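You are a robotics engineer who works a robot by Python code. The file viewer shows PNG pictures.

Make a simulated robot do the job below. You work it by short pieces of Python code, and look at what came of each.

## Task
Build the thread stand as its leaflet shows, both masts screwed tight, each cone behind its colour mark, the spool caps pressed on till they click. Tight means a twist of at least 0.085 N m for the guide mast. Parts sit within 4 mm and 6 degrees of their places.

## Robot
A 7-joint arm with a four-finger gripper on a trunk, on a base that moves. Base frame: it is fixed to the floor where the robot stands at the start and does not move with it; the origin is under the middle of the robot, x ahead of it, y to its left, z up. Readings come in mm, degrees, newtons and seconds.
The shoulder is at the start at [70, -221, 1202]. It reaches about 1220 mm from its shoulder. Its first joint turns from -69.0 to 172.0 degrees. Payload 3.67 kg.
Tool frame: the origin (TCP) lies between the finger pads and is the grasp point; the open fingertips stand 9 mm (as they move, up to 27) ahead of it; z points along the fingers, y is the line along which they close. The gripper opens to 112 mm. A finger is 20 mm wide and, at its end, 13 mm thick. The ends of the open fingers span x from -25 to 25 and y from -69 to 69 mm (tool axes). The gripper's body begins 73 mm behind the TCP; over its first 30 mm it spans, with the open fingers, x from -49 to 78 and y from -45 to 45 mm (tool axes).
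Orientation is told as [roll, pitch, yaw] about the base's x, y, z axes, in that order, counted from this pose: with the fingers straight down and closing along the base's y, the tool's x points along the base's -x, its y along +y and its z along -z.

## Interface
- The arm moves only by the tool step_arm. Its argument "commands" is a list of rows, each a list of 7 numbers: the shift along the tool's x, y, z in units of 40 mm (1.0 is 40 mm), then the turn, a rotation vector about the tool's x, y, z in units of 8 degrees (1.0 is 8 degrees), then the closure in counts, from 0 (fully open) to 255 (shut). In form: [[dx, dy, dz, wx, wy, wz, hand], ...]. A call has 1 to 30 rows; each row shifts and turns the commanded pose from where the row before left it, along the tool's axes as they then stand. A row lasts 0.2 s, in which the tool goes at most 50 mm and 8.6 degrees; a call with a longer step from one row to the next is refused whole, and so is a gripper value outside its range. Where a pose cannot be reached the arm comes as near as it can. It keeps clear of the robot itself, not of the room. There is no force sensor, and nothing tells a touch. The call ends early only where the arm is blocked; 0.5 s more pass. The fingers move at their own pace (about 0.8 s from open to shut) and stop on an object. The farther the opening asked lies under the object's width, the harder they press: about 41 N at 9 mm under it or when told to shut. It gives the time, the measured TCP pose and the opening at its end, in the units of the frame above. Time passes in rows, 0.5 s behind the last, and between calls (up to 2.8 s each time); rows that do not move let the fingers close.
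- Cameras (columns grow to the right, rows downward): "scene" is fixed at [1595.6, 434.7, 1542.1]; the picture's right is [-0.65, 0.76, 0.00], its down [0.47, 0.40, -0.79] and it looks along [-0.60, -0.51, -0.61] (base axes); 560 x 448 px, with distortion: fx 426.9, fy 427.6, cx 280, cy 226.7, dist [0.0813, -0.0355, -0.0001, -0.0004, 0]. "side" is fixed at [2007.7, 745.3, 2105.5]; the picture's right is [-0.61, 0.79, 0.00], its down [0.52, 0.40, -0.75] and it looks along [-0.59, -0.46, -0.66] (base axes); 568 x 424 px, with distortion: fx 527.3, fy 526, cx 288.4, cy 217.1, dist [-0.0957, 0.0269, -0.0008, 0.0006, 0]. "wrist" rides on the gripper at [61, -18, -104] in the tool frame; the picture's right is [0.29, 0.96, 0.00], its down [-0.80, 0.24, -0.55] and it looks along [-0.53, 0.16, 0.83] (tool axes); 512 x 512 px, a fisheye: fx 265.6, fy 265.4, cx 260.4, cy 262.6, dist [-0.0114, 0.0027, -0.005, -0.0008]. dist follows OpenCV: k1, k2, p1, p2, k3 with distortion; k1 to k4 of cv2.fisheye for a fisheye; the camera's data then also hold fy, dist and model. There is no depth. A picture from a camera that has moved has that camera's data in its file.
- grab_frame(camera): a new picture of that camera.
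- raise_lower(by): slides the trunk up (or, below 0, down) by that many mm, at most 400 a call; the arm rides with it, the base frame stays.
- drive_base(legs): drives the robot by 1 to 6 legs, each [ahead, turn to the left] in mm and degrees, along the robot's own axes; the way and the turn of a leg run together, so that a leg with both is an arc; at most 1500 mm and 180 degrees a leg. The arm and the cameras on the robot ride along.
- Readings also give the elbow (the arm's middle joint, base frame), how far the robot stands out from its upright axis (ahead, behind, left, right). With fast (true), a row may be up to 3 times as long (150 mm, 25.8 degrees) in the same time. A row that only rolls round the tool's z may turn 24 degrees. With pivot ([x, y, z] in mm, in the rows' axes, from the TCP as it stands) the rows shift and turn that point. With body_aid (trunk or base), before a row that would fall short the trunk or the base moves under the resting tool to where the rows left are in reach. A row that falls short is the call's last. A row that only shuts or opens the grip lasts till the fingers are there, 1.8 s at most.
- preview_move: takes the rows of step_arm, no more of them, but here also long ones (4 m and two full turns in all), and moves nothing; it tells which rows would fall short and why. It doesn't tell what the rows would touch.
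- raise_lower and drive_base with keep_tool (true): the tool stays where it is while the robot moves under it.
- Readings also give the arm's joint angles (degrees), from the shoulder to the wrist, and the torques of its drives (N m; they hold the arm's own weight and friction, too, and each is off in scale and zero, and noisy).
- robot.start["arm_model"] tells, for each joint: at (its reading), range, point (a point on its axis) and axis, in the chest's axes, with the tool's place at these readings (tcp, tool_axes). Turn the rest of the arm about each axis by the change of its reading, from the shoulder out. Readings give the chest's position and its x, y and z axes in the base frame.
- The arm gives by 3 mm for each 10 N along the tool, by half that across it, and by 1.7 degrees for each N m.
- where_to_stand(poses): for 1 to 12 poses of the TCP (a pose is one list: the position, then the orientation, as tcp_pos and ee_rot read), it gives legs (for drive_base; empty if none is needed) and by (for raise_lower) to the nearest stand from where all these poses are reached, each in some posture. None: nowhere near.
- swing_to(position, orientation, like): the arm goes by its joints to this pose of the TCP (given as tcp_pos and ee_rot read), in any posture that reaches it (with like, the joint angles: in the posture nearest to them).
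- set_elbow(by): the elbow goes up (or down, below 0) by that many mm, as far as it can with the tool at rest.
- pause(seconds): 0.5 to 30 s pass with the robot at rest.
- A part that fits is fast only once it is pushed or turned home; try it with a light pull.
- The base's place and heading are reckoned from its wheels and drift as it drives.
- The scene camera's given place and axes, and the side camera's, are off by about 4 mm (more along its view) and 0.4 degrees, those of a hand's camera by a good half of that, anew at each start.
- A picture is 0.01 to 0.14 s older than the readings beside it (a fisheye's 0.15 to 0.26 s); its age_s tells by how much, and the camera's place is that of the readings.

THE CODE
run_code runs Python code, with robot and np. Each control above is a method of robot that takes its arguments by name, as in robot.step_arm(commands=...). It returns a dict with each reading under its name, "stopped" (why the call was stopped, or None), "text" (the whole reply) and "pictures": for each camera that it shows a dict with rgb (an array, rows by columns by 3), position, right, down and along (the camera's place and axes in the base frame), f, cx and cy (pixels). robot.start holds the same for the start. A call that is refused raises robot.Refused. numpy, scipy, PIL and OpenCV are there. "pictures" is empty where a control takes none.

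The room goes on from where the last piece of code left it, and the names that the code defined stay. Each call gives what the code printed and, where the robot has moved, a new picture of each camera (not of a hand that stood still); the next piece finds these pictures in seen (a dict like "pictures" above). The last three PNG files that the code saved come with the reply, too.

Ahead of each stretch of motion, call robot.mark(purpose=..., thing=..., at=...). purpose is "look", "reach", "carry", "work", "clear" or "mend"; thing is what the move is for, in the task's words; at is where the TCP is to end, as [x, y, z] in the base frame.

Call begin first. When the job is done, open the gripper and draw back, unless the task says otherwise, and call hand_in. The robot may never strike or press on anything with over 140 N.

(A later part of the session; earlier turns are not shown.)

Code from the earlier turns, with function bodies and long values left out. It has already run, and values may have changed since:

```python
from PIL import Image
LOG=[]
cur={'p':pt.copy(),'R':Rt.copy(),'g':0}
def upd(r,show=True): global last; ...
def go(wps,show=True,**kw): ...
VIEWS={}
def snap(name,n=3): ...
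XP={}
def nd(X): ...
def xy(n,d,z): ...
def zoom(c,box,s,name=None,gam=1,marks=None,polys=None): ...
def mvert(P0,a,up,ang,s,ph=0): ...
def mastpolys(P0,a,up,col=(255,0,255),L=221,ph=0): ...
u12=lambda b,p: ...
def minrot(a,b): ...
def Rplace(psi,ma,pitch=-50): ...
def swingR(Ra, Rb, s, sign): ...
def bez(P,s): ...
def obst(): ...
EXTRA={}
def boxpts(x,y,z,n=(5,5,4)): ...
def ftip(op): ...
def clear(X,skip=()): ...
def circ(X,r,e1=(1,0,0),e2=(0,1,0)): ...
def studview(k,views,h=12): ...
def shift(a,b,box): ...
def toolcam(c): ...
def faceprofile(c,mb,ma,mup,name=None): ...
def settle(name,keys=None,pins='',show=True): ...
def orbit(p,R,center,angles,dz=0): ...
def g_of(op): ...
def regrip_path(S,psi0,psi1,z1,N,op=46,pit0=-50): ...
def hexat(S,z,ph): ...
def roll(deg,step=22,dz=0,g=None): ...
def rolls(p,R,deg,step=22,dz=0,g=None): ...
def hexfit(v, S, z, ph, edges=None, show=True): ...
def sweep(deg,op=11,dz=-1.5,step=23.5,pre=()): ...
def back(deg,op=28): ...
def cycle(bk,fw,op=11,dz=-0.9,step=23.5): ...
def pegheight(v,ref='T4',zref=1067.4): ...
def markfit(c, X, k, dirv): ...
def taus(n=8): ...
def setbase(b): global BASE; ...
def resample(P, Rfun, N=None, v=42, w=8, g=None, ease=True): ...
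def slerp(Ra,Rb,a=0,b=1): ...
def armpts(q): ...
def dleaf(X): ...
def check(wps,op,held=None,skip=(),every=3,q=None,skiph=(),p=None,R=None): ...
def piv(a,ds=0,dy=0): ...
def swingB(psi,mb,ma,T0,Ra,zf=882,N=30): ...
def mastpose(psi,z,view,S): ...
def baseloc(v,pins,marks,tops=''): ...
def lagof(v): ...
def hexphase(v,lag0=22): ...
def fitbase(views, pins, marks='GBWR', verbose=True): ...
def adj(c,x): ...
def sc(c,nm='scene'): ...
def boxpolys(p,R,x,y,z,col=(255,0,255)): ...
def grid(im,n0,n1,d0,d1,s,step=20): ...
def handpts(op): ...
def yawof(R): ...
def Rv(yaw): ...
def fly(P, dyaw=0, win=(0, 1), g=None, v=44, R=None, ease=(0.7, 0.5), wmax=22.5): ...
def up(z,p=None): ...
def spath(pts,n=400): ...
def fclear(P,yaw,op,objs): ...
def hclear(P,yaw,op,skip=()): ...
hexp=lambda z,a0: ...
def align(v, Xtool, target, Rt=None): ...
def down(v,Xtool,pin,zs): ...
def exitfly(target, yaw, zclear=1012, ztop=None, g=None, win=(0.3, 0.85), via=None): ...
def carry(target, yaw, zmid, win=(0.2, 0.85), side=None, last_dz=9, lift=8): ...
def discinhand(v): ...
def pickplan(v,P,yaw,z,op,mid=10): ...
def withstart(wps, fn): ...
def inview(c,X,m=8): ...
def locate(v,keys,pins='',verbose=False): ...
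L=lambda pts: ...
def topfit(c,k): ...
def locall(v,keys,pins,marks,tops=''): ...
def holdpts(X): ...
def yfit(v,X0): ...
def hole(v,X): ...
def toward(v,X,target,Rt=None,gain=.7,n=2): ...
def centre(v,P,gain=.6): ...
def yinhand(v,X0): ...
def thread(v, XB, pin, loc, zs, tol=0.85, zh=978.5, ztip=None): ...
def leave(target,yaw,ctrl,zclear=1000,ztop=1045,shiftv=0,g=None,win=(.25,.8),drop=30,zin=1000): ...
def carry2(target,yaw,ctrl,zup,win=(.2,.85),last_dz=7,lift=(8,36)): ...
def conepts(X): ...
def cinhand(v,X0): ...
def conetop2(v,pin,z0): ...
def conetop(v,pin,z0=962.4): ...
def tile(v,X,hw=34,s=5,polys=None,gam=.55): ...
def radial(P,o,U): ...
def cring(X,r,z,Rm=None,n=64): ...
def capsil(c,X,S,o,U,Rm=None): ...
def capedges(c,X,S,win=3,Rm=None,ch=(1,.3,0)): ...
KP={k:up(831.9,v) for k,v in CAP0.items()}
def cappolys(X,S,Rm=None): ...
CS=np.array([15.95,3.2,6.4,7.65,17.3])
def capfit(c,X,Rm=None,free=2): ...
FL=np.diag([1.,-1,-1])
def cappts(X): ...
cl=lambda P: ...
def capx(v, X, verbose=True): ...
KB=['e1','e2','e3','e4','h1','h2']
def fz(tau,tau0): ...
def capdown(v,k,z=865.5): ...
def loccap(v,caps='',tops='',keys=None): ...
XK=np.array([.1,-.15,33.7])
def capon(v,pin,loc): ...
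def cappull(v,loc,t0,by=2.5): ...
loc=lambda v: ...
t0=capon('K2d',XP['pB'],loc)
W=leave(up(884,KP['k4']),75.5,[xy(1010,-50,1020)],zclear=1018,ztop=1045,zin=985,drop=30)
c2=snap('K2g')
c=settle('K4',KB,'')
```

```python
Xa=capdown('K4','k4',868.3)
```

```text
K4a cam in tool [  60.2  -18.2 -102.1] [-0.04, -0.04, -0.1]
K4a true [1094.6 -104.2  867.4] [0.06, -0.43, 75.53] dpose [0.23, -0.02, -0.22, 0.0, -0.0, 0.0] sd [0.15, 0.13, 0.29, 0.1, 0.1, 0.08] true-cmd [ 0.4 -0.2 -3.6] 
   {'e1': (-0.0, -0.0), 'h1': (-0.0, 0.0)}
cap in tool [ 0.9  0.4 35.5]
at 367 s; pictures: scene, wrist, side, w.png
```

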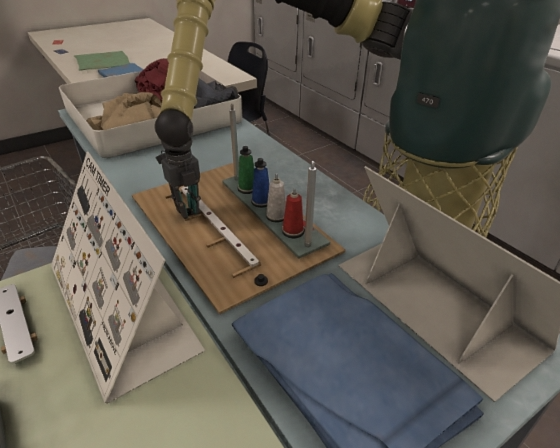

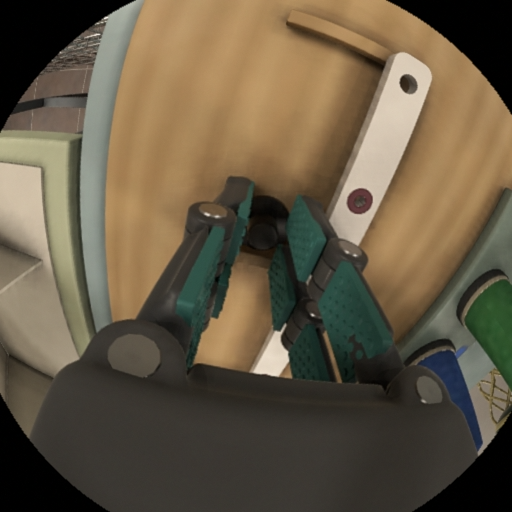

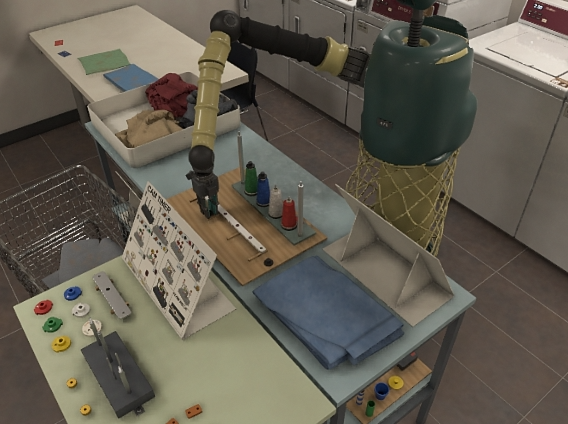

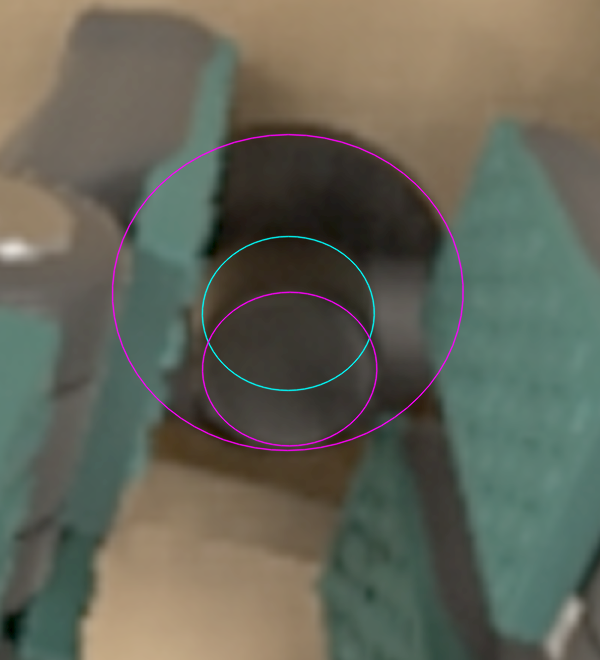

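```python
XK=np.array([0,-.15,35.5]);OFF=xy(.2,-.3,-3.6)-xy(0,0,0)
T=up(983,XP['pW'])-Rv(80)@XK
W=carry2(T,80,[xy(1050,-50,1038),xy(975,35,1043)],990,lift=(8,34),win=(.2,.75))
check(W,12,cappts(XK),every=0)
robot.mark(purpose='carry',thing='spool cap',at=[float(x) for x in up(999,XP['pW'])])
go([dict(g=g_of(5)),dict(n=1)]+W)
settle('K4c',show=False)
loc=lambda v:loccap(v,'B')
c=loc('K4c')
print('hole',nd(hole('K4c',XK)),'pin',nd(XP['pW']),capx('K4c',XK))
zoom(c,(0,0,512,512),2,'w.png',gam=.8,polys=cappolys(up(963.7,XP['pG']),CS)+cappolys(up(963.7,XP['pB']),CS))
tc=toolcam(VIEWS['K4c']);zoom(tc,(235,185,300,275),9,'w2.png',gam=.5,polys=cappolys(XK,CS,FL)[2:]+[(cl(cring(XK,16,0)),(255,255,0))])
```

```text
min joint margin 23 hand (15, 'pinW') held (7, 'pinW') arm (93, 'mastA') leaflet 178.0
t 370.9 tcp [887.6, -178.2, 1020.1] rot [0.3, -0.3, 79.9] open 11.7 stop None 
  q [141.3, 30.9, 29.5, 121.5, -59.0, -49.6, -24.7] tau [34.23, -10.2, 13.09, -7.23, 0.25, -0.12, -0.09] chest [268.8, -1.0, 1202.1]
  err [-3.  -1.7 -2. ] [ 0.1  0.2 -0.1] rows 14
K4c cam in tool [  61.1  -19.  -101.9] [0.06, -0.05, -0.14]
K4c true [ 903.7   51.  1020.5] [0.12, -0.21, 80.07] dpose [-0.48, 0.58, 1.09, 0.02, -0.01, 0.03] sd [0.34, 0.38, 0.43, 0.09, 0.09, 0.06] true-cmd [-2.6 -1.9 -1.6] 
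   {'e2': (0.0, -0.1), 'e3': (0.0, -0.0), 'e4': (-0.0, 0.0), 'h2': (0.0, 0.1)}
K4c true [ 904.3   51.3 1020. ] [0.2, -0.2, 80.04] dpose [0.18, 0.7, 0.56, 0.02, 0.07, -0.0] sd [0.26, 0.18, 0.47, 0.07, 0.09, 0.05] true-cmd [-2.  -1.6 -2.1] 
   {'e2': (0.1, -0.3), 'e3': (0.0, -0.1), 'e4': (-0.0, 0.2), 'h2': (0.1, 0.3), 'kB': (-0.3, 0.0)}
   [-0.1 -0.2  0.1  0.8  1.4 -0.2  0.7  0.6 -1.3]
   [-0.6 -0.5 -0.6  0.7  1.2  1.1 -0.   0.1 -0.7  0.5]
hole [904.4  51.4 984.5] pin [906.7  52.6 976.4] [0.1 0.1]
at 371 s; pictures: scene, wrist, side, w.png, w2.png
```

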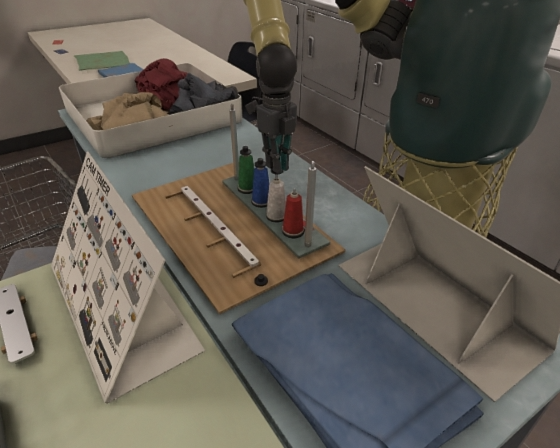

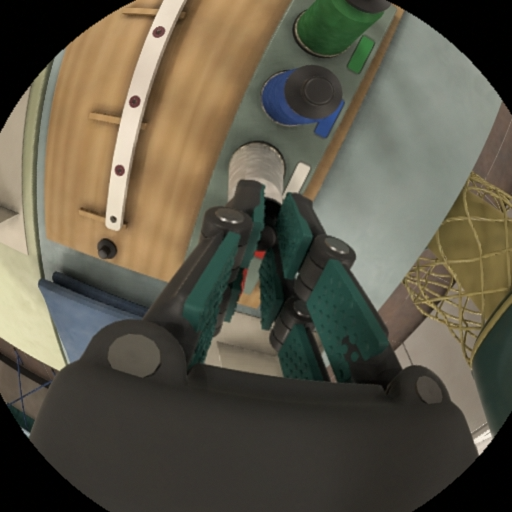

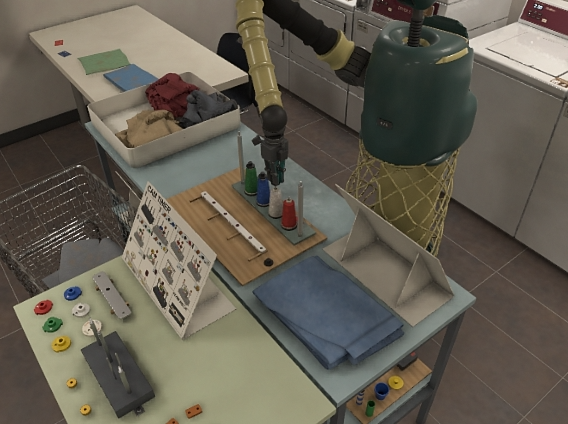

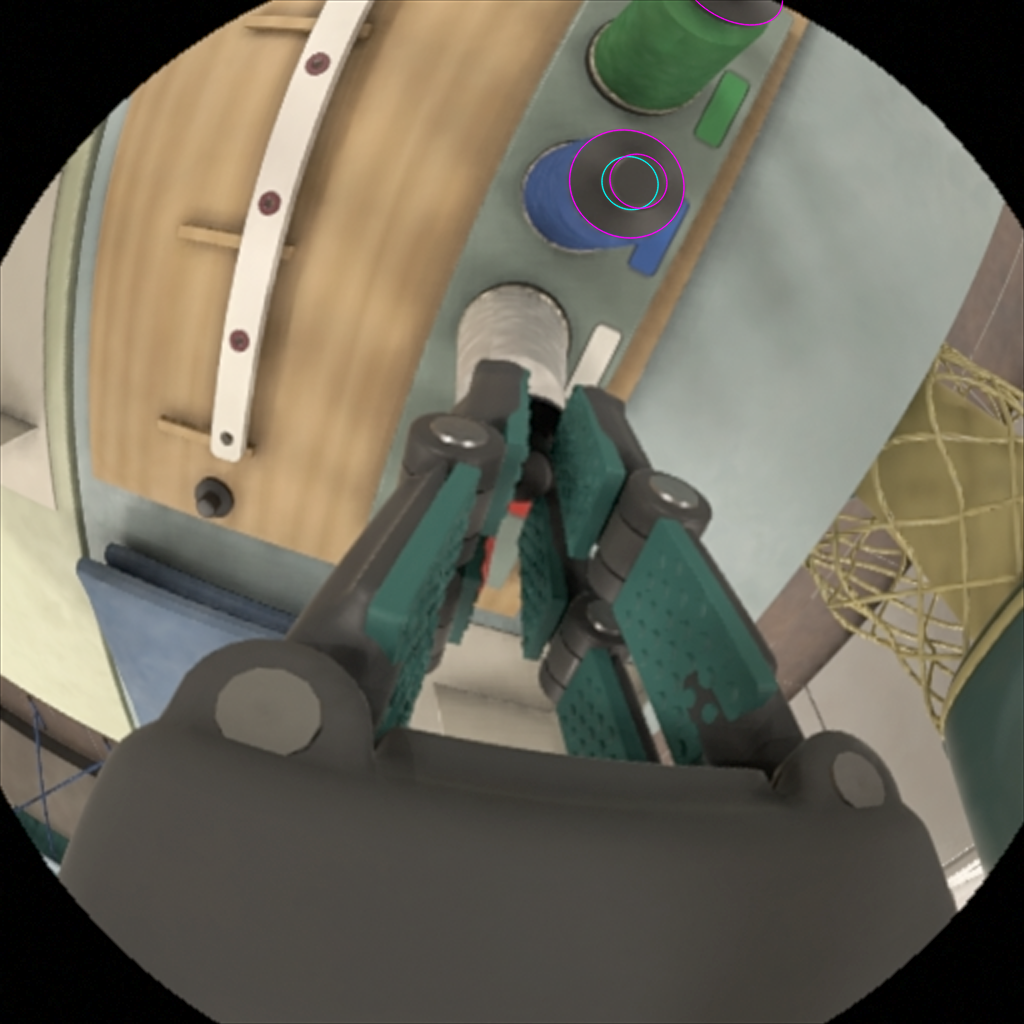

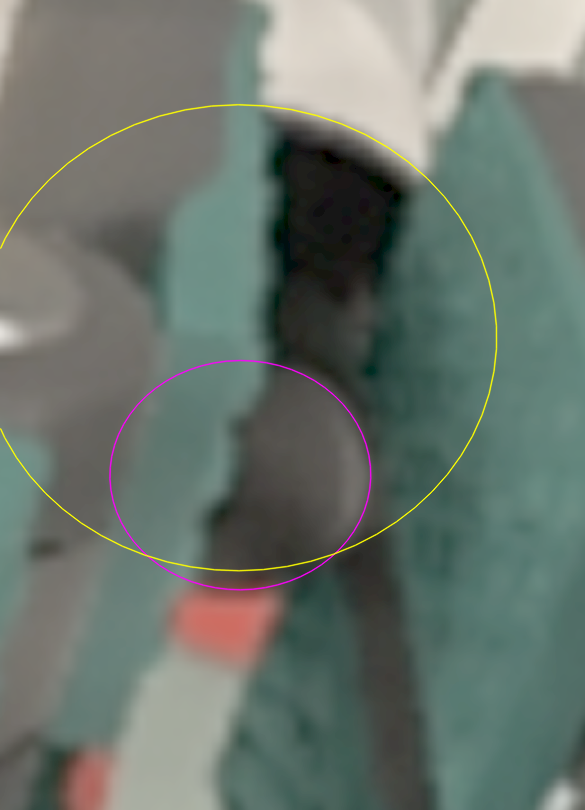

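```python
XK=np.array([-.2,-.15,35.4])
go([toward('K4c',XK,up(978.6,XP['pW']),gain=.85)],show=False)
settle('K4d',show=False);c=loc('K4d')
print('hole',nd(hole('K4d',XK)),'pin',nd(XP['pW']))
```

```text
K4d cam in tool [  60.8  -17.8 -103.1] [0.06, 0.03, -0.23]
K4d true [ 906.5   52.5 1013.6] [-0.27, 0.14, 80.04] dpose [-0.37, -0.23, 0.82, -0.03, -0.01, 0.04] sd [0.33, 0.36, 0.42, 0.09, 0.09, 0.06] true-cmd [-1.8 -1.3 -2.6] 
   {'e2': (-0.0, -0.1), 'e3': (-0.0, 0.0), 'e4': (0.0, -0.0), 'h2': (0.0, 0.2)}
K4d true [ 907.2   52.6 1013. ] [-0.16, 0.12, 80.04] dpose [0.35, -0.3, 0.28, 0.01, 0.09, 0.03] sd [0.28, 0.17, 0.46, 0.07, 0.1, 0.05] true-cmd [-1.  -1.2 -3.1] 
   {'e2': (0.1, -0.3), 'e3': (0.0, -0.0), 'e4': (0.0, 0.1), 'h2': (0.0, 0.5), 'kB': (-0.4, -0.0)}
hole [907.4  52.7 977.6] pin [906.7  52.6 976.4]
at 373 s; pictures: scene, wrist, side
```

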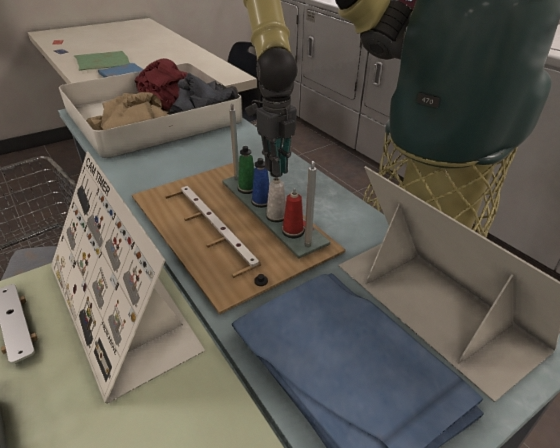

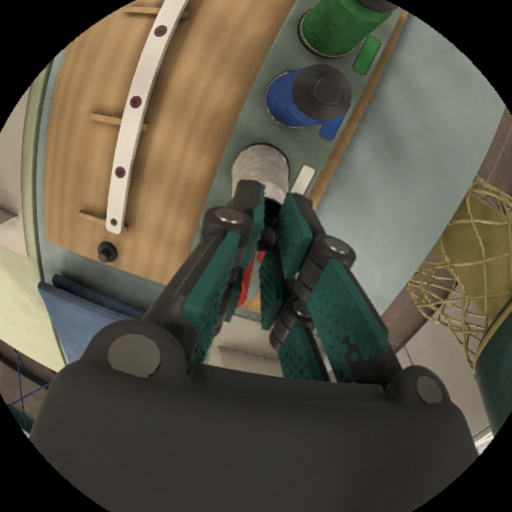

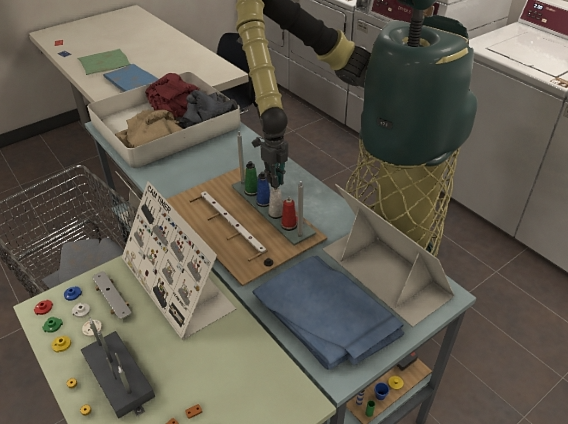

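```python
def capon(v,pin,loc,deep=12.3):
    W=[toward(v,XK,up(977.3,pin),gain=.8,n=1)];p=W[0]['p']
    W+=[dict(p=p-[0,0,d],n=1) for d in(2.3,5.3,8.5,11.0)]
    go(W,show=False);t0=np.mean([L_['joint torques'] for L_ in LOG[-3:]],0)
    b=last['tcp_pos'][2]-XK[2];print('on the pin: bottom (reading)',round(b,1),last['joint torques'])
    if b>969.3: print('BLOCKED');return None
    snap(v+'0')
    robot.mark(purpose='work',thing='spool cap',at=[float(x) for x in up(963.7+XK[2],pin)])
    p=cur['p'].copy();go([dict(p=p-[0,0,d*deep],n=1) for d in(.34,.68,1)],show=False)
    settle(v+'p',show=False);c=loc(v+'p')
    print('>> pressed: read',last['tcp_pos'][2],'true',c['Tp'][2].round(1),'bottom',hole(v+'p',XK)[2].round(1),'F',round(fz(last['joint torques'],t0),1),last['joint torques'],'cap',capx(v+'p',XK,False))
    return t0
t0=capon('K4d',XP['pW'],loc)
if t0 is not None:
    cappull('K4d',loc,t0,by=2.8)
    print('cap B',shift(VIEWS['K4dp']['rgb'],VIEWS['K4dq']['rgb'],(300,50,380,125)),'bar',shift(VIEWS['K4dp']['rgb'],VIEWS['K4dq']['rgb'],(80,20,170,190)))
    Image.fromarray(np.hstack([zoom(toolcam(VIEWS[v]),(245,185,290,275),7,gam=.5,polys=cappolys(XK,CS,FL)[2:]) for v in('K4d','K4d0','K4dp','K4dq')])).save('w2.png')
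```

```text
on the pin: bottom (reading) 967.0 [34.98, -8.32, 12.67, -7.02, 0.05, 0.33, -0.1]
K4d0 cam in tool [  60.4  -17.5 -103.2] [0.01, 0.02, -0.2]
K4dp cam in tool [  60.6  -17.7 -103.4] [-0.03, 0.13, -0.15]
K4dp true [ 906.    52.4 1000.5] [-0.2, -0.08, 80.04] dpose [-0.41, -0.25, 1.02, -0.04, -0.01, 0.04] sd [0.31, 0.35, 0.4, 0.09, 0.09, 0.06] true-cmd [-1.7 -1.2  7.9] 
   {'e2': (-0.0, -0.1), 'e3': (-0.0, -0.0), 'e4': (0.0, 0.0), 'h2': (0.0, 0.1)}
K4dp true [906.7  52.7 999.8] [-0.11, -0.07, 80.0] dpose [0.33, -0.1, 0.38, -0.03, 0.08, 0.0] sd [0.25, 0.15, 0.45, 0.07, 0.1, 0.05] true-cmd [-1.1 -0.9  7.3] 
   {'e2': (0.1, -0.4), 'e3': (-0.0, -0.1), 'e4': (0.1, 0.2), 'h2': (0.1, 0.4), 'kB': (-0.4, 0.0)}
>> pressed: read 999.7 true 999.8 bottom 964.4 F 22.2 [20.87, -11.1, 8.07, -2.96, 0.13, 1.49, 0.02] cap [ 0.  -0.5]
K4dq cam in tool [  61.   -17.6 -104.2] [0.05, 0.16, -0.05]
K4dq true [ 906.2   52.4 1000.4] [0.03, -0.14, 80.04] dpose [-0.2, -0.02, 0.6, -0.02, -0.01, 0.07] sd [0.3, 0.35, 0.38, 0.09, 0.09, 0.07] true-cmd [-1.5 -1.2 -5.4] 
   {'e2': (-0.0, -0.0), 'e3': (-0.0, -0.0), 'e4': (0.1, 0.0), 'h2': (0.0, 0.1)}
K4dq true [906.9  52.7 999.9] [0.14, -0.13, 80.01] dpose [0.53, 0.1, 0.08, -0.01, 0.09, 0.04] sd [0.26, 0.15, 0.44, 0.07, 0.1, 0.05] true-cmd [-0.9 -0.9 -5.9] 
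   {'e2': (0.1, -0.3), 'e3': (0.0, -0.1), 'e4': (0.1, 0.2), 'h2': (0.1, 0.4), 'kB': (-0.4, 0.0)}
>> pull: read 999.7 true 999.9 free would be 1002.6 F -5.6 [36.42, -9.39, 15.85, -9.17, -0.14, 0.62, -0.05] cap [ 0.5 -0.6]
cap B ([-0.07999999821186066, -0.20000000298023224], 0.99) bar ([-0.5899999737739563, -0.10999999940395355], 0.997)
at 377 s; pictures: scene, wrist, side, w2.png
```

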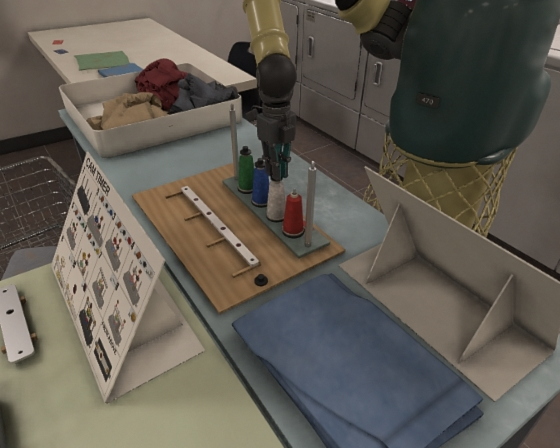

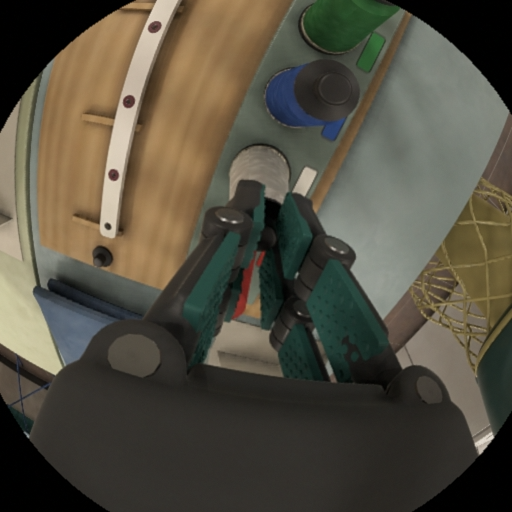

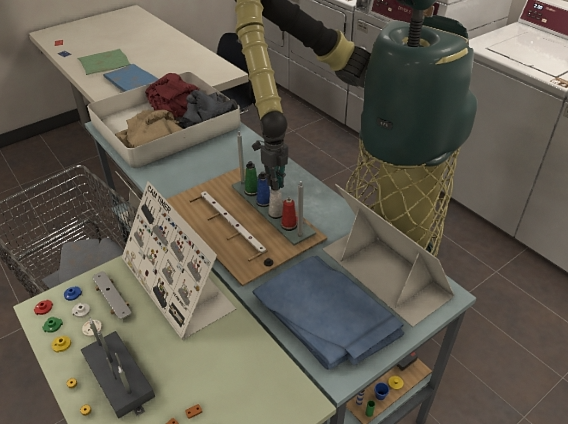

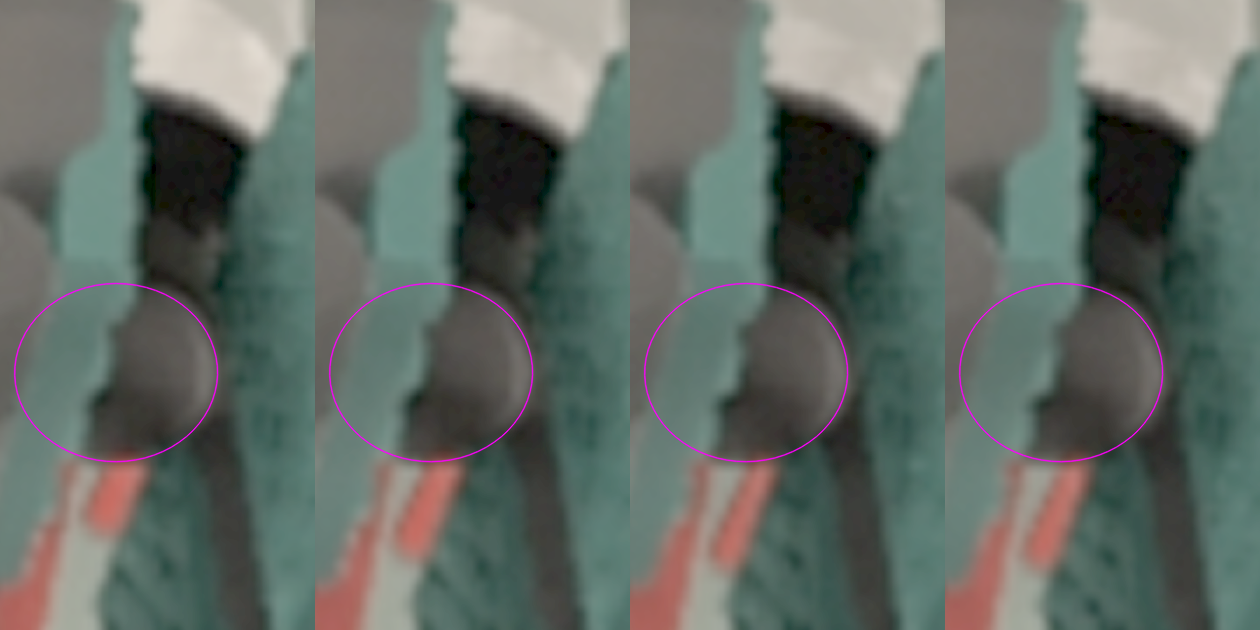

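```python
EXTRA['capW']=(*XP['pW'][:2],8,981.5)
OFF=xy(-.3,-.2,-3.0)-xy(0,0,0)
W=leave(up(884,KP['k1']),76,[xy(1005,75,1025),xy(1055,190,1000)],zclear=1019,ztop=1045,zin=970,drop=30)
check(W[1:],22,every=0)
robot.mark(purpose='clear',thing='spool cap',at=[float(x) for x in up(1015)])
go([dict(g=g_of(22)),dict(n=1)],show=False)
c2=snap('K4g');zoom(c2,(200,130,330,300),5,'w2.png',gam=.6)
robot.mark(purpose='reach',thing='spool cap',at=[float(x) for x in up(865.5,KP['k1'])])
go(W)
c=settle('K1',KB,'')
print('cap in tool',c['TR'].T@(KP['k1']-c['Tp']))
zoom(c,(0,0,512,512),2,'w.png',gam=.8,polys=cappolys(KP['k1'],CS))
```

```text
min joint margin 27 hand (18, 'capW') held (999, '') arm (83, 'mastB') leaflet 168.0
K4g cam in tool [  61.2  -16.9 -103.5] [0.11, -0.03, -0.1]
t 380.4 tcp [1091.0, -48.8, 885.3] rot [0.0, -0.4, 76.0] open 21.5 stop None 
  q [115.8, 12.9, 36.6, 86.9, -53.0, -49.8, -28.2] tau [48.54, 0.77, 13.1, -8.22, 0.08, 0.04, -0.03] chest [266.7, -0.5, 1201.2]
  err [ 0.8  0.4 -1.7] [ 0.2 -0.1 -0. ] rows 11
t 380.9 tcp [1091.0, -49.0, 885.2] rot [0.0, -0.5, 76.0] open 21.5 stop None 
  q [115.8, 12.9, 36.6, 86.9, -53.0, -49.8, -28.1] tau [48.86, 1.11, 13.97, -8.18, 0.13, -0.14, -0.06] chest [266.8, -0.7, 1201.2]
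K1 cam in tool [  61.7  -17.1 -102.4] [0.14, -0.08, -0.04]
K1 true [1067.3  225.9  885. ] [-0.05, -0.43, 76.02] dpose [-0.62, -0.06, 0.71, -0.01, 0.01, 0.03] sd [0.2, 0.15, 0.38, 0.1, 0.1, 0.08] true-cmd [-0.3 -0.4 -2. ] 
   {'e4': (-0.0, -0.0), 'h2': (0.1, 0.1)}
cap in tool [ 0.2  0.  53.1]
at 381 s; pictures: scene, wrist, side, w2.png, w.png
```

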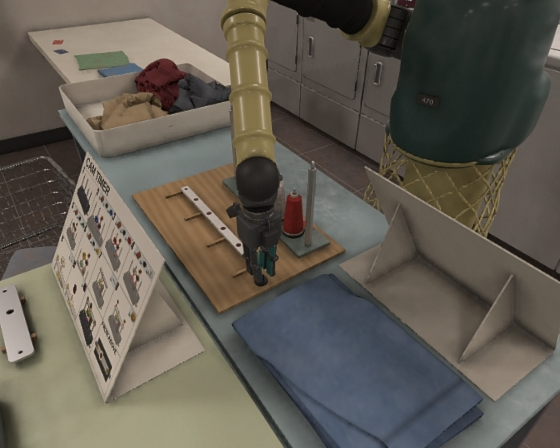

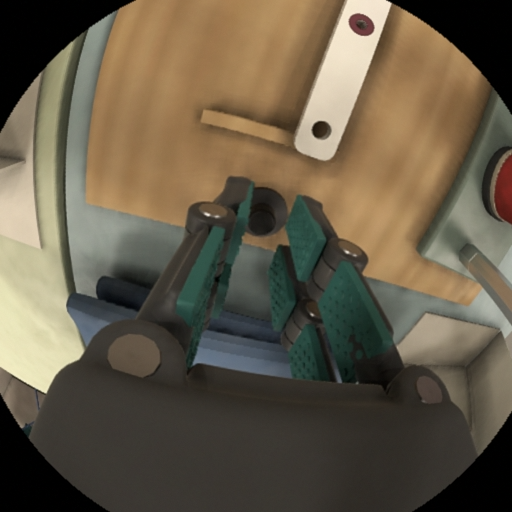

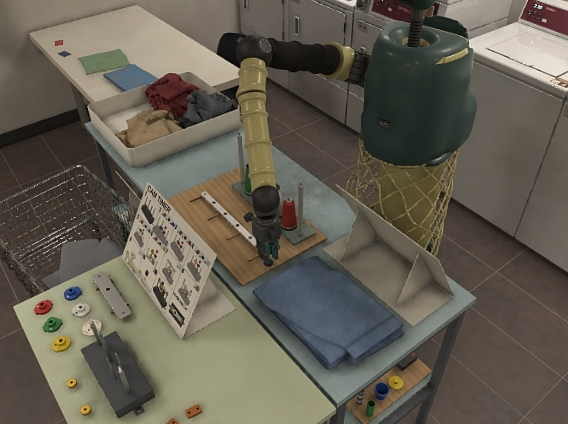

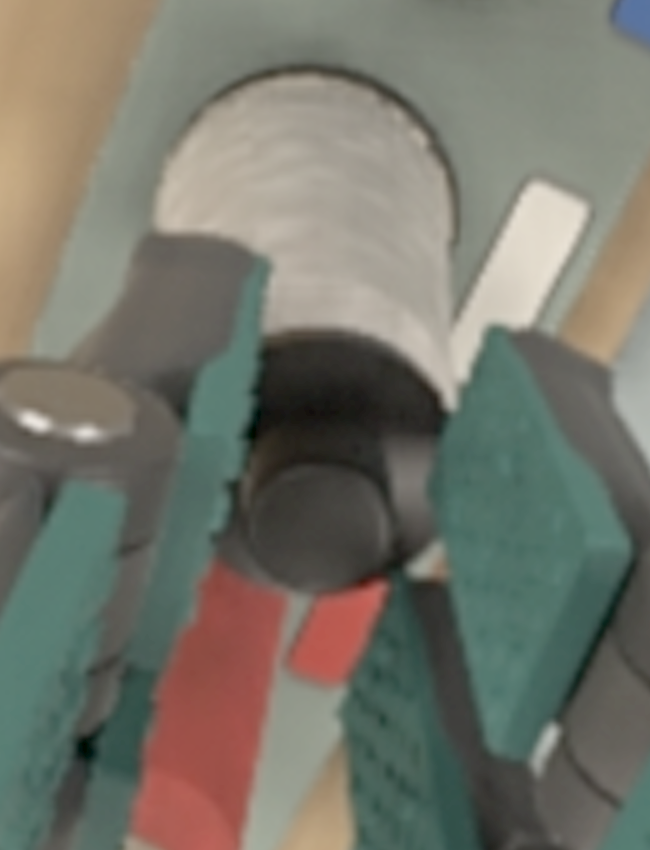

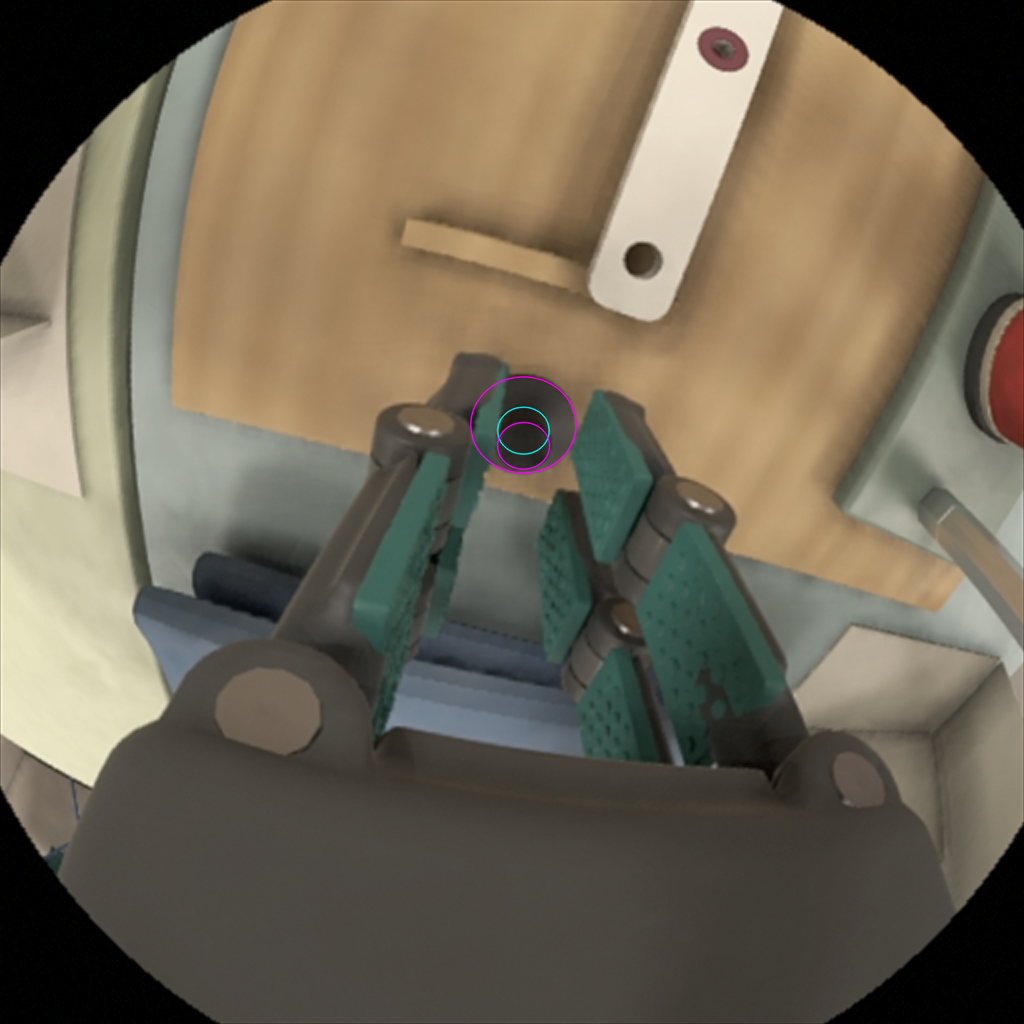

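```python
Xa=capdown('K1','k1');print(capx('K1a',Xa))
```

```text
K1a cam in tool [  59.5  -18.3 -103.7] [0.01, -0.07, -0.07]
K1a true [1067.8  226.3  864.4] [-0.04, -0.41, 76.05] dpose [-0.53, 0.37, 0.82, -0.0, 0.01, 0.04] sd [0.18, 0.12, 0.33, 0.1, 0.1, 0.08] true-cmd [ 0.1 -0.2 -3.1] 
   {'e4': (-0.0, -0.0), 'h2': (0.1, 0.1)}
cap in tool [ 0.4  0.5 32.5]
   [ 0.2  0.3  0.1 -0.2 -0.3 -0.5 -0.7 -0.4  0.1]
   [ 0.3  0.2  0.1 -0.1 -0.2 -0.2 -0.3 -0.5 -0.8 -1.2]
[-0.2 -0.2]
at 382 s; pictures: scene, wrist, side, w.png
```

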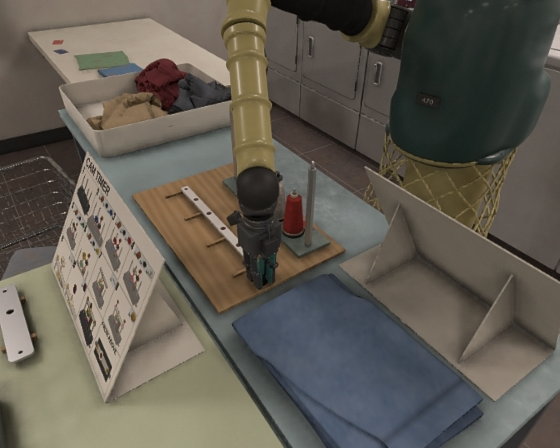

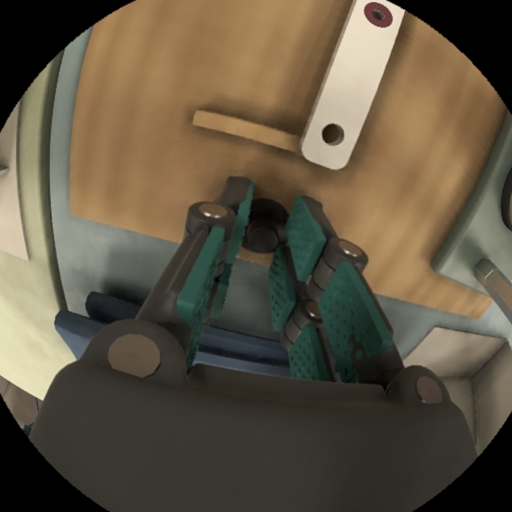

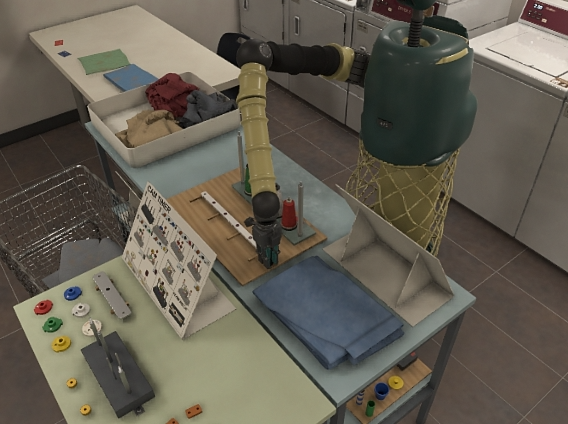

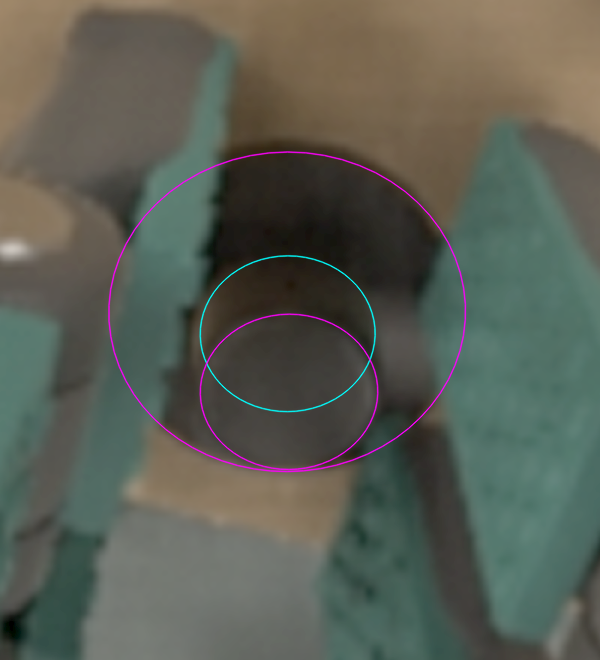

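```python
XK=np.array([-.1,-.15,Xa[2]]);OFF=xy(0,-.3,-3.4)-xy(0,0,0)
T=up(983,XP['pR'])-Rv(74)@XK
W=carry2(T,74,[xy(1030,170,1035),xy(975,115,1040)],990,lift=(8,34));check(W,12,cappts(XK),every=1)
```

```text
0 [1068.  226.  875.] [ 0. -0. 76.] step 8 0.0 q [115.  12.  36.  86. -53. -49. -28.] hand (94, 'mastB') held (134, 'mastB') arm (78, 'mastB') elbow z 1392.0
1 [1068.  226.  901.] [ 0. -0. 76.] step 26 0.0 q [117.  13.  37.  87. -52. -51. -29.] hand (99, 'mastB') held (134, 'mastB') arm (89, 'mastB') elbow z 1407.0
2 [1064.  221.  942.] [ 0. -0. 76.] step 41 0.0 q [120.  14.  38.  88. -51. -53. -29.] hand (99, 'mastB') held (130, 'mastB') arm (93, 'mastB') elbow z 1431.0
3 [1052.  206.  979.] [ 0. -0. 76.] step 41 0.3 q [124.  16.  38.  92. -50. -55. -29.] hand (87, 'mastB') held (116, 'mastB') arm (92, 'mastB') elbow z 1458.0
4 [1032.  183. 1007.] [ 0. -0. 75.] step 41 0.5 q [128.  18.  37.  96. -50. -55. -28.] hand (67, 'mastB') held (97, 'coneR') arm (91, 'mastB') elbow z 1484.0
5 [1004.  158. 1024.] [ 0. -0. 75.] step 41 0.5 q [131.  21.  36. 102. -51. -54. -26.] hand (42, 'mastB') held (67, 'coneR') arm (88, 'mastB') elbow z 1506.0
6 [ 969.  137. 1032.] [ 0. -0. 74.] step 41 0.5 q [135.  23.  35. 108. -52. -53. -23.] hand (31, 'mastB') held (41, 'coneR') arm (84, 'mastB') elbow z 1525.0
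7 [ 929.  130. 1030.] [ 0. -0. 74.] step 41 0.2 q [138.  23.  34. 114. -53. -50. -19.] hand (20, 'mastB') held (17, 'pinR') arm (75, 'mastB') elbow z 1540.0
8 [ 909.  133. 1026.] [ 0. -0. 74.] step 21 0.0 q [138.  22.  34. 116. -53. -49. -17.] hand (16, 'mastB') held (14, 'pinR') arm (69, 'mastB') elbow z 1546.0
9 [ 909.  133. 1019.] [ 0. -0. 74.] step 7 0.0 q [138.  22.  34. 116. -54. -48. -17.] hand (10, 'mastB') held (7, 'pinR') arm (63, 'mastB') elbow z 1544.0
min joint margin 28 hand (10, 'mastB') held (7, 'pinR') arm (63, 'mastB') leaflet 101.0
at 382 s; pictures: none, as the robot has not moved
```

```python
robot.mark(purpose='carry',thing='spool cap',at=[float(x) for x in up(976.5+XK[2],XP['pR'])])
go([dict(g=g_of(5)),dict(n=1)]+W)
settle('K1c');loc=lambda v:loccap(v,'W');c=loc('K1c')
print('cap',capx('K1c',XK),'hole',nd(hole('K1c',XK)),'pin',nd(XP['pR']))
zoom(toolcam(VIEWS['K1c']),(215,175,315,285),6,'w.png',gam=.6,polys=cappolys(XK,CS,FL))
```

```text
t 385.2 tcp [911.5, -101.7, 1015.8] rot [0.1, -0.3, 74.2] open 12.1 stop None 
  q [137.7, 22.4, 33.7, 116.8, -54.6, -47.9, -16.4] tau [36.1, -3.09, 12.26, -9.01, 0.06, 0.01, -0.09] chest [266.9, -0.7, 1201.8]
  err [-1.5 -1.9 -3.1] [ 0.2 -0.   0.2] rows 12
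t 385.7 tcp [911.5, -101.6, 1016.0] rot [0.0, -0.3, 74.2] open 12.1 stop None 
  q [137.8, 22.4, 33.7, 116.8, -54.6, -47.8, -16.4] tau [36.51, -3.36, 12.57, -8.12, 0.12, -0.05, -0.08] chest [266.7, -0.7, 1201.8]
K1c cam in tool [  59.1  -19.4 -103.3] [0.12, 0.2, -0.09]
K1c true [ 907.6  131.5 1016. ] [0.05, -0.22, 74.31] dpose [-0.61, 0.3, 0.39, 0.0, 0.01, 0.02] sd [0.39, 0.36, 0.52, 0.09, 0.09, 0.08] true-cmd [-1.2 -1.3 -2.9] 
   {'e3': (-0.0, -0.1), 'e4': (0.0, 0.0), 'h2': (0.0, 0.1)}
K1c true [ 908.   131.4 1015.6] [0.11, -0.24, 74.32] dpose [-0.2, 0.15, 0.04, 0.03, 0.07, 0.03] sd [0.22, 0.17, 0.46, 0.07, 0.09, 0.06] true-cmd [-0.8 -1.3 -3.2] 
   {'e3': (0.0, -0.2), 'e4': (0.0, 0.1), 'h2': (0.0, 0.3), 'kW': (-0.1, -0.0)}
   [-0.6 -0.6  0.7 -0.7 -1.  -1.4 -2.1 -1.1 -2.2]
   [ 0.3  0.3  0.3  0.1 -0.1 -0.1 -0.2 -0.5 -0.9 -0.2]
cap [-1.  -0.1] hole [908.1 131.6 983.2] pin [908.9 132.5 976.4]
at 386 s; pictures: scene, wrist, side, w.png
```

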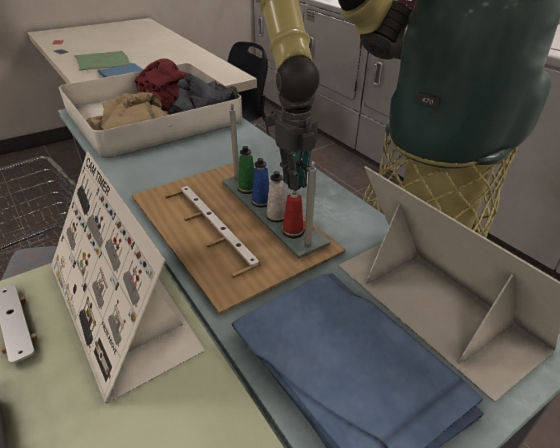

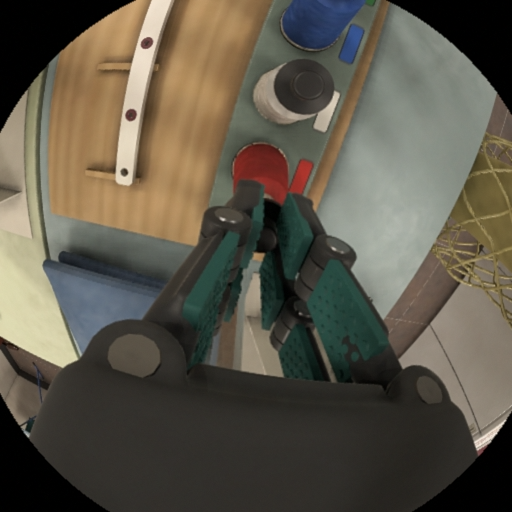

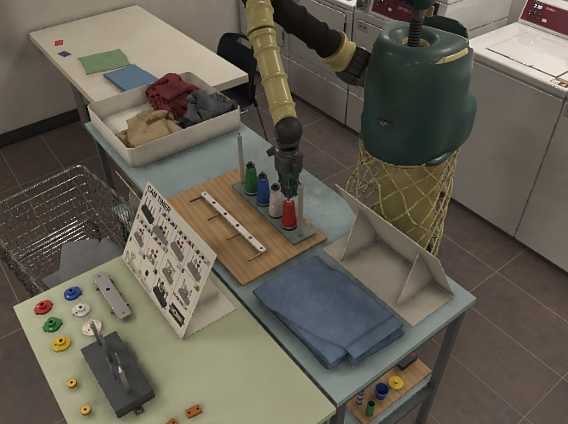

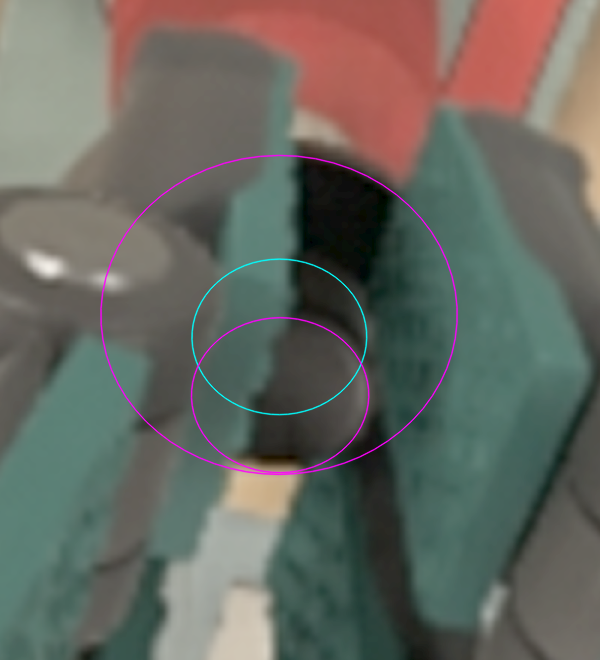

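```python
from PIL import Image
ks=[k for k in VIEWS if k[0]=='K' and k.endswith(('c','d'))];print(ks)
ims=[]
for k in ks[-6:]:
    im=VIEWS[k]['rgb'] if 'rgb' in VIEWS[k] else None
    if im is None: print(VIEWS[k].keys());break
    a=(255*(im[185:275,235:305]/255.)**.6).astype(np.uint8);ims.append(np.array(Image.fromarray(a).resize((70*4,90*4),Image.BICUBIC)))
    print(k,capx(k,XK,False))
if ims: Image.fromarray(np.hstack(ims)).save('w.png')
```

```text
['K3c', 'K3d', 'K2c', 'K2d', 'K4c', 'K4d', 'K1c']
K3d [1. 0.]
K2c [0.2 0.4]
K2d [0.4 0.4]
K4c [0.5 0.9]
K4d [0.3 1.2]
K1c [-1.  -0.1]
at 386 s; pictures: w.png
```

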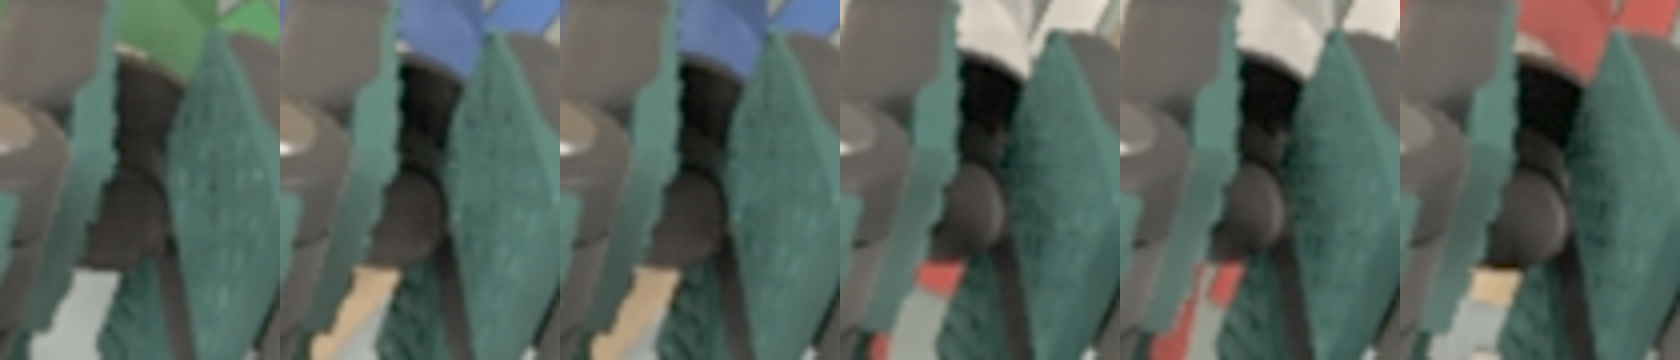

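```python
go([toward('K1c',XK,up(978.5,XP['pR']),gain=.85)],show=False)
settle('K1d');c=loc('K1d')
print('hole',nd(hole('K1d',XK)),'pin',nd(XP['pR']))
```

```text
t 386.9 tcp [912.6, -98.6, 1012.2] rot [0.0, -0.3, 74.2] open 12.1 stop None 
  q [137.3, 22.0, 33.6, 116.6, -54.8, -47.4, -16.2] tau [36.91, -3.71, 12.54, -7.6, 0.25, -0.06, -0.05] chest [266.7, -0.8, 1201.8]
K1d cam in tool [  60.8  -18.9 -103.1] [0.09, 0.1, -0.14]
K1d true [ 908.2  133.5 1011.6] [0.0, -0.23, 74.33] dpose [-0.22, -0.16, -0.09, -0.02, 0.02, 0.04] sd [0.38, 0.36, 0.49, 0.09, 0.09, 0.08] true-cmd [-1.2 -0.1 -2.6] 
   {'e3': (-0.1, 0.0), 'e4': (0.0, -0.1), 'h2': (0.1, 0.1)}
K1d true [ 908.9  133.5 1011.1] [0.09, -0.23, 74.32] dpose [0.45, -0.29, -0.65, -0.0, 0.11, 0.04] sd [0.25, 0.17, 0.52, 0.07, 0.11, 0.06] true-cmd [-0.5 -0.1 -3.2] 
   {'e3': (0.0, -0.1), 'e4': (0.1, 0.0), 'h2': (0.1, 0.3), 'kW': (-0.2, -0.0)}
hole [909.  133.8 978.6] pin [908.9 132.5 976.4]
at 387 s; pictures: scene, wrist, side
```

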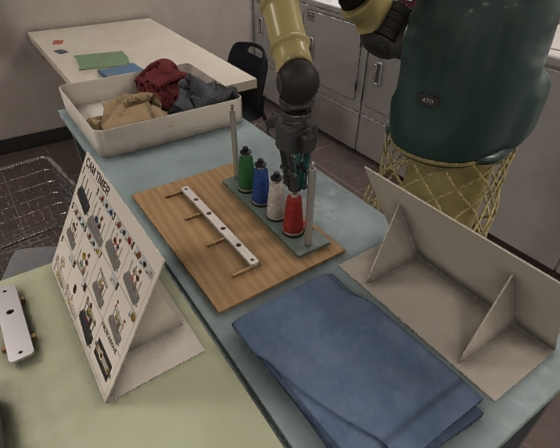

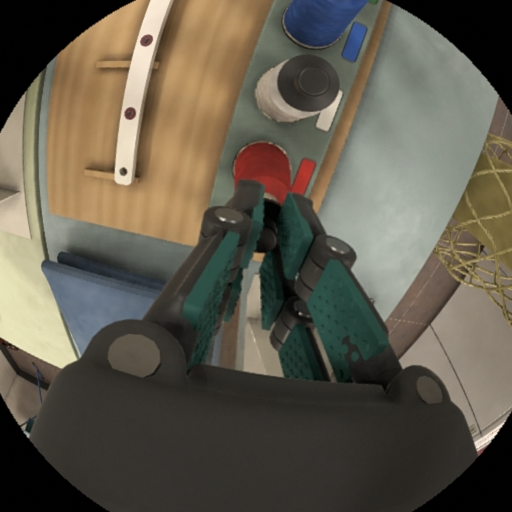

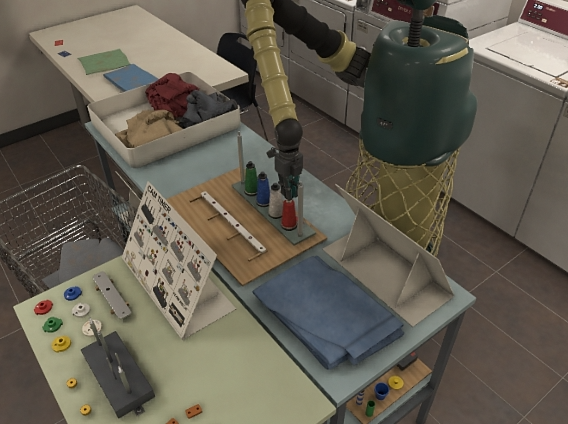

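```python
go([toward('K1d',XK,up(978.0,XP['pR']),gain=.85,n=1)],show=False)
settle('K1e');c=loc('K1e')
print('hole',nd(hole('K1e',XK)),'pin',nd(XP['pR']))
```

```text
t 387.9 tcp [914.4, -101.0, 1010.0] rot [-0.4, 0.1, 73.7] open 12.1 stop None 
  q [137.5, 21.7, 33.3, 116.7, -55.1, -47.1, -15.5] tau [37.12, -4.36, 11.95, -9.08, 0.12, -0.14, -0.08] chest [266.8, -0.8, 1201.8]
K1e cam in tool [  61.1  -17.7 -103.7] [0.03, 0.09, -0.12]
K1e true [ 908.9  132.9 1010.6] [-0.39, 0.1, 73.82] dpose [-0.85, 1.39, 0.74, 0.02, 0.01, 0.05] sd [0.41, 0.39, 0.56, 0.09, 0.09, 0.08] true-cmd [-0.3  0.2 -3.1] 
   {'e3': (-0.0, -0.1), 'e4': (0.0, 0.0), 'h2': (0.1, 0.2)}
K1e true [ 909.3  132.8 1010.2] [-0.34, 0.08, 73.83] dpose [-0.5, 1.21, 0.39, 0.05, 0.05, 0.06] sd [0.21, 0.17, 0.46, 0.08, 0.09, 0.06] true-cmd [ 0.   0.1 -3.4] 
   {'e3': (0.0, -0.2), 'e4': (0.0, 0.1), 'h2': (0.1, 0.4), 'kW': (-0.1, -0.0)}
hole [909.7 132.9 977.7] pin [908.9 132.5 976.4]
at 388 s; pictures: scene, wrist, side
```

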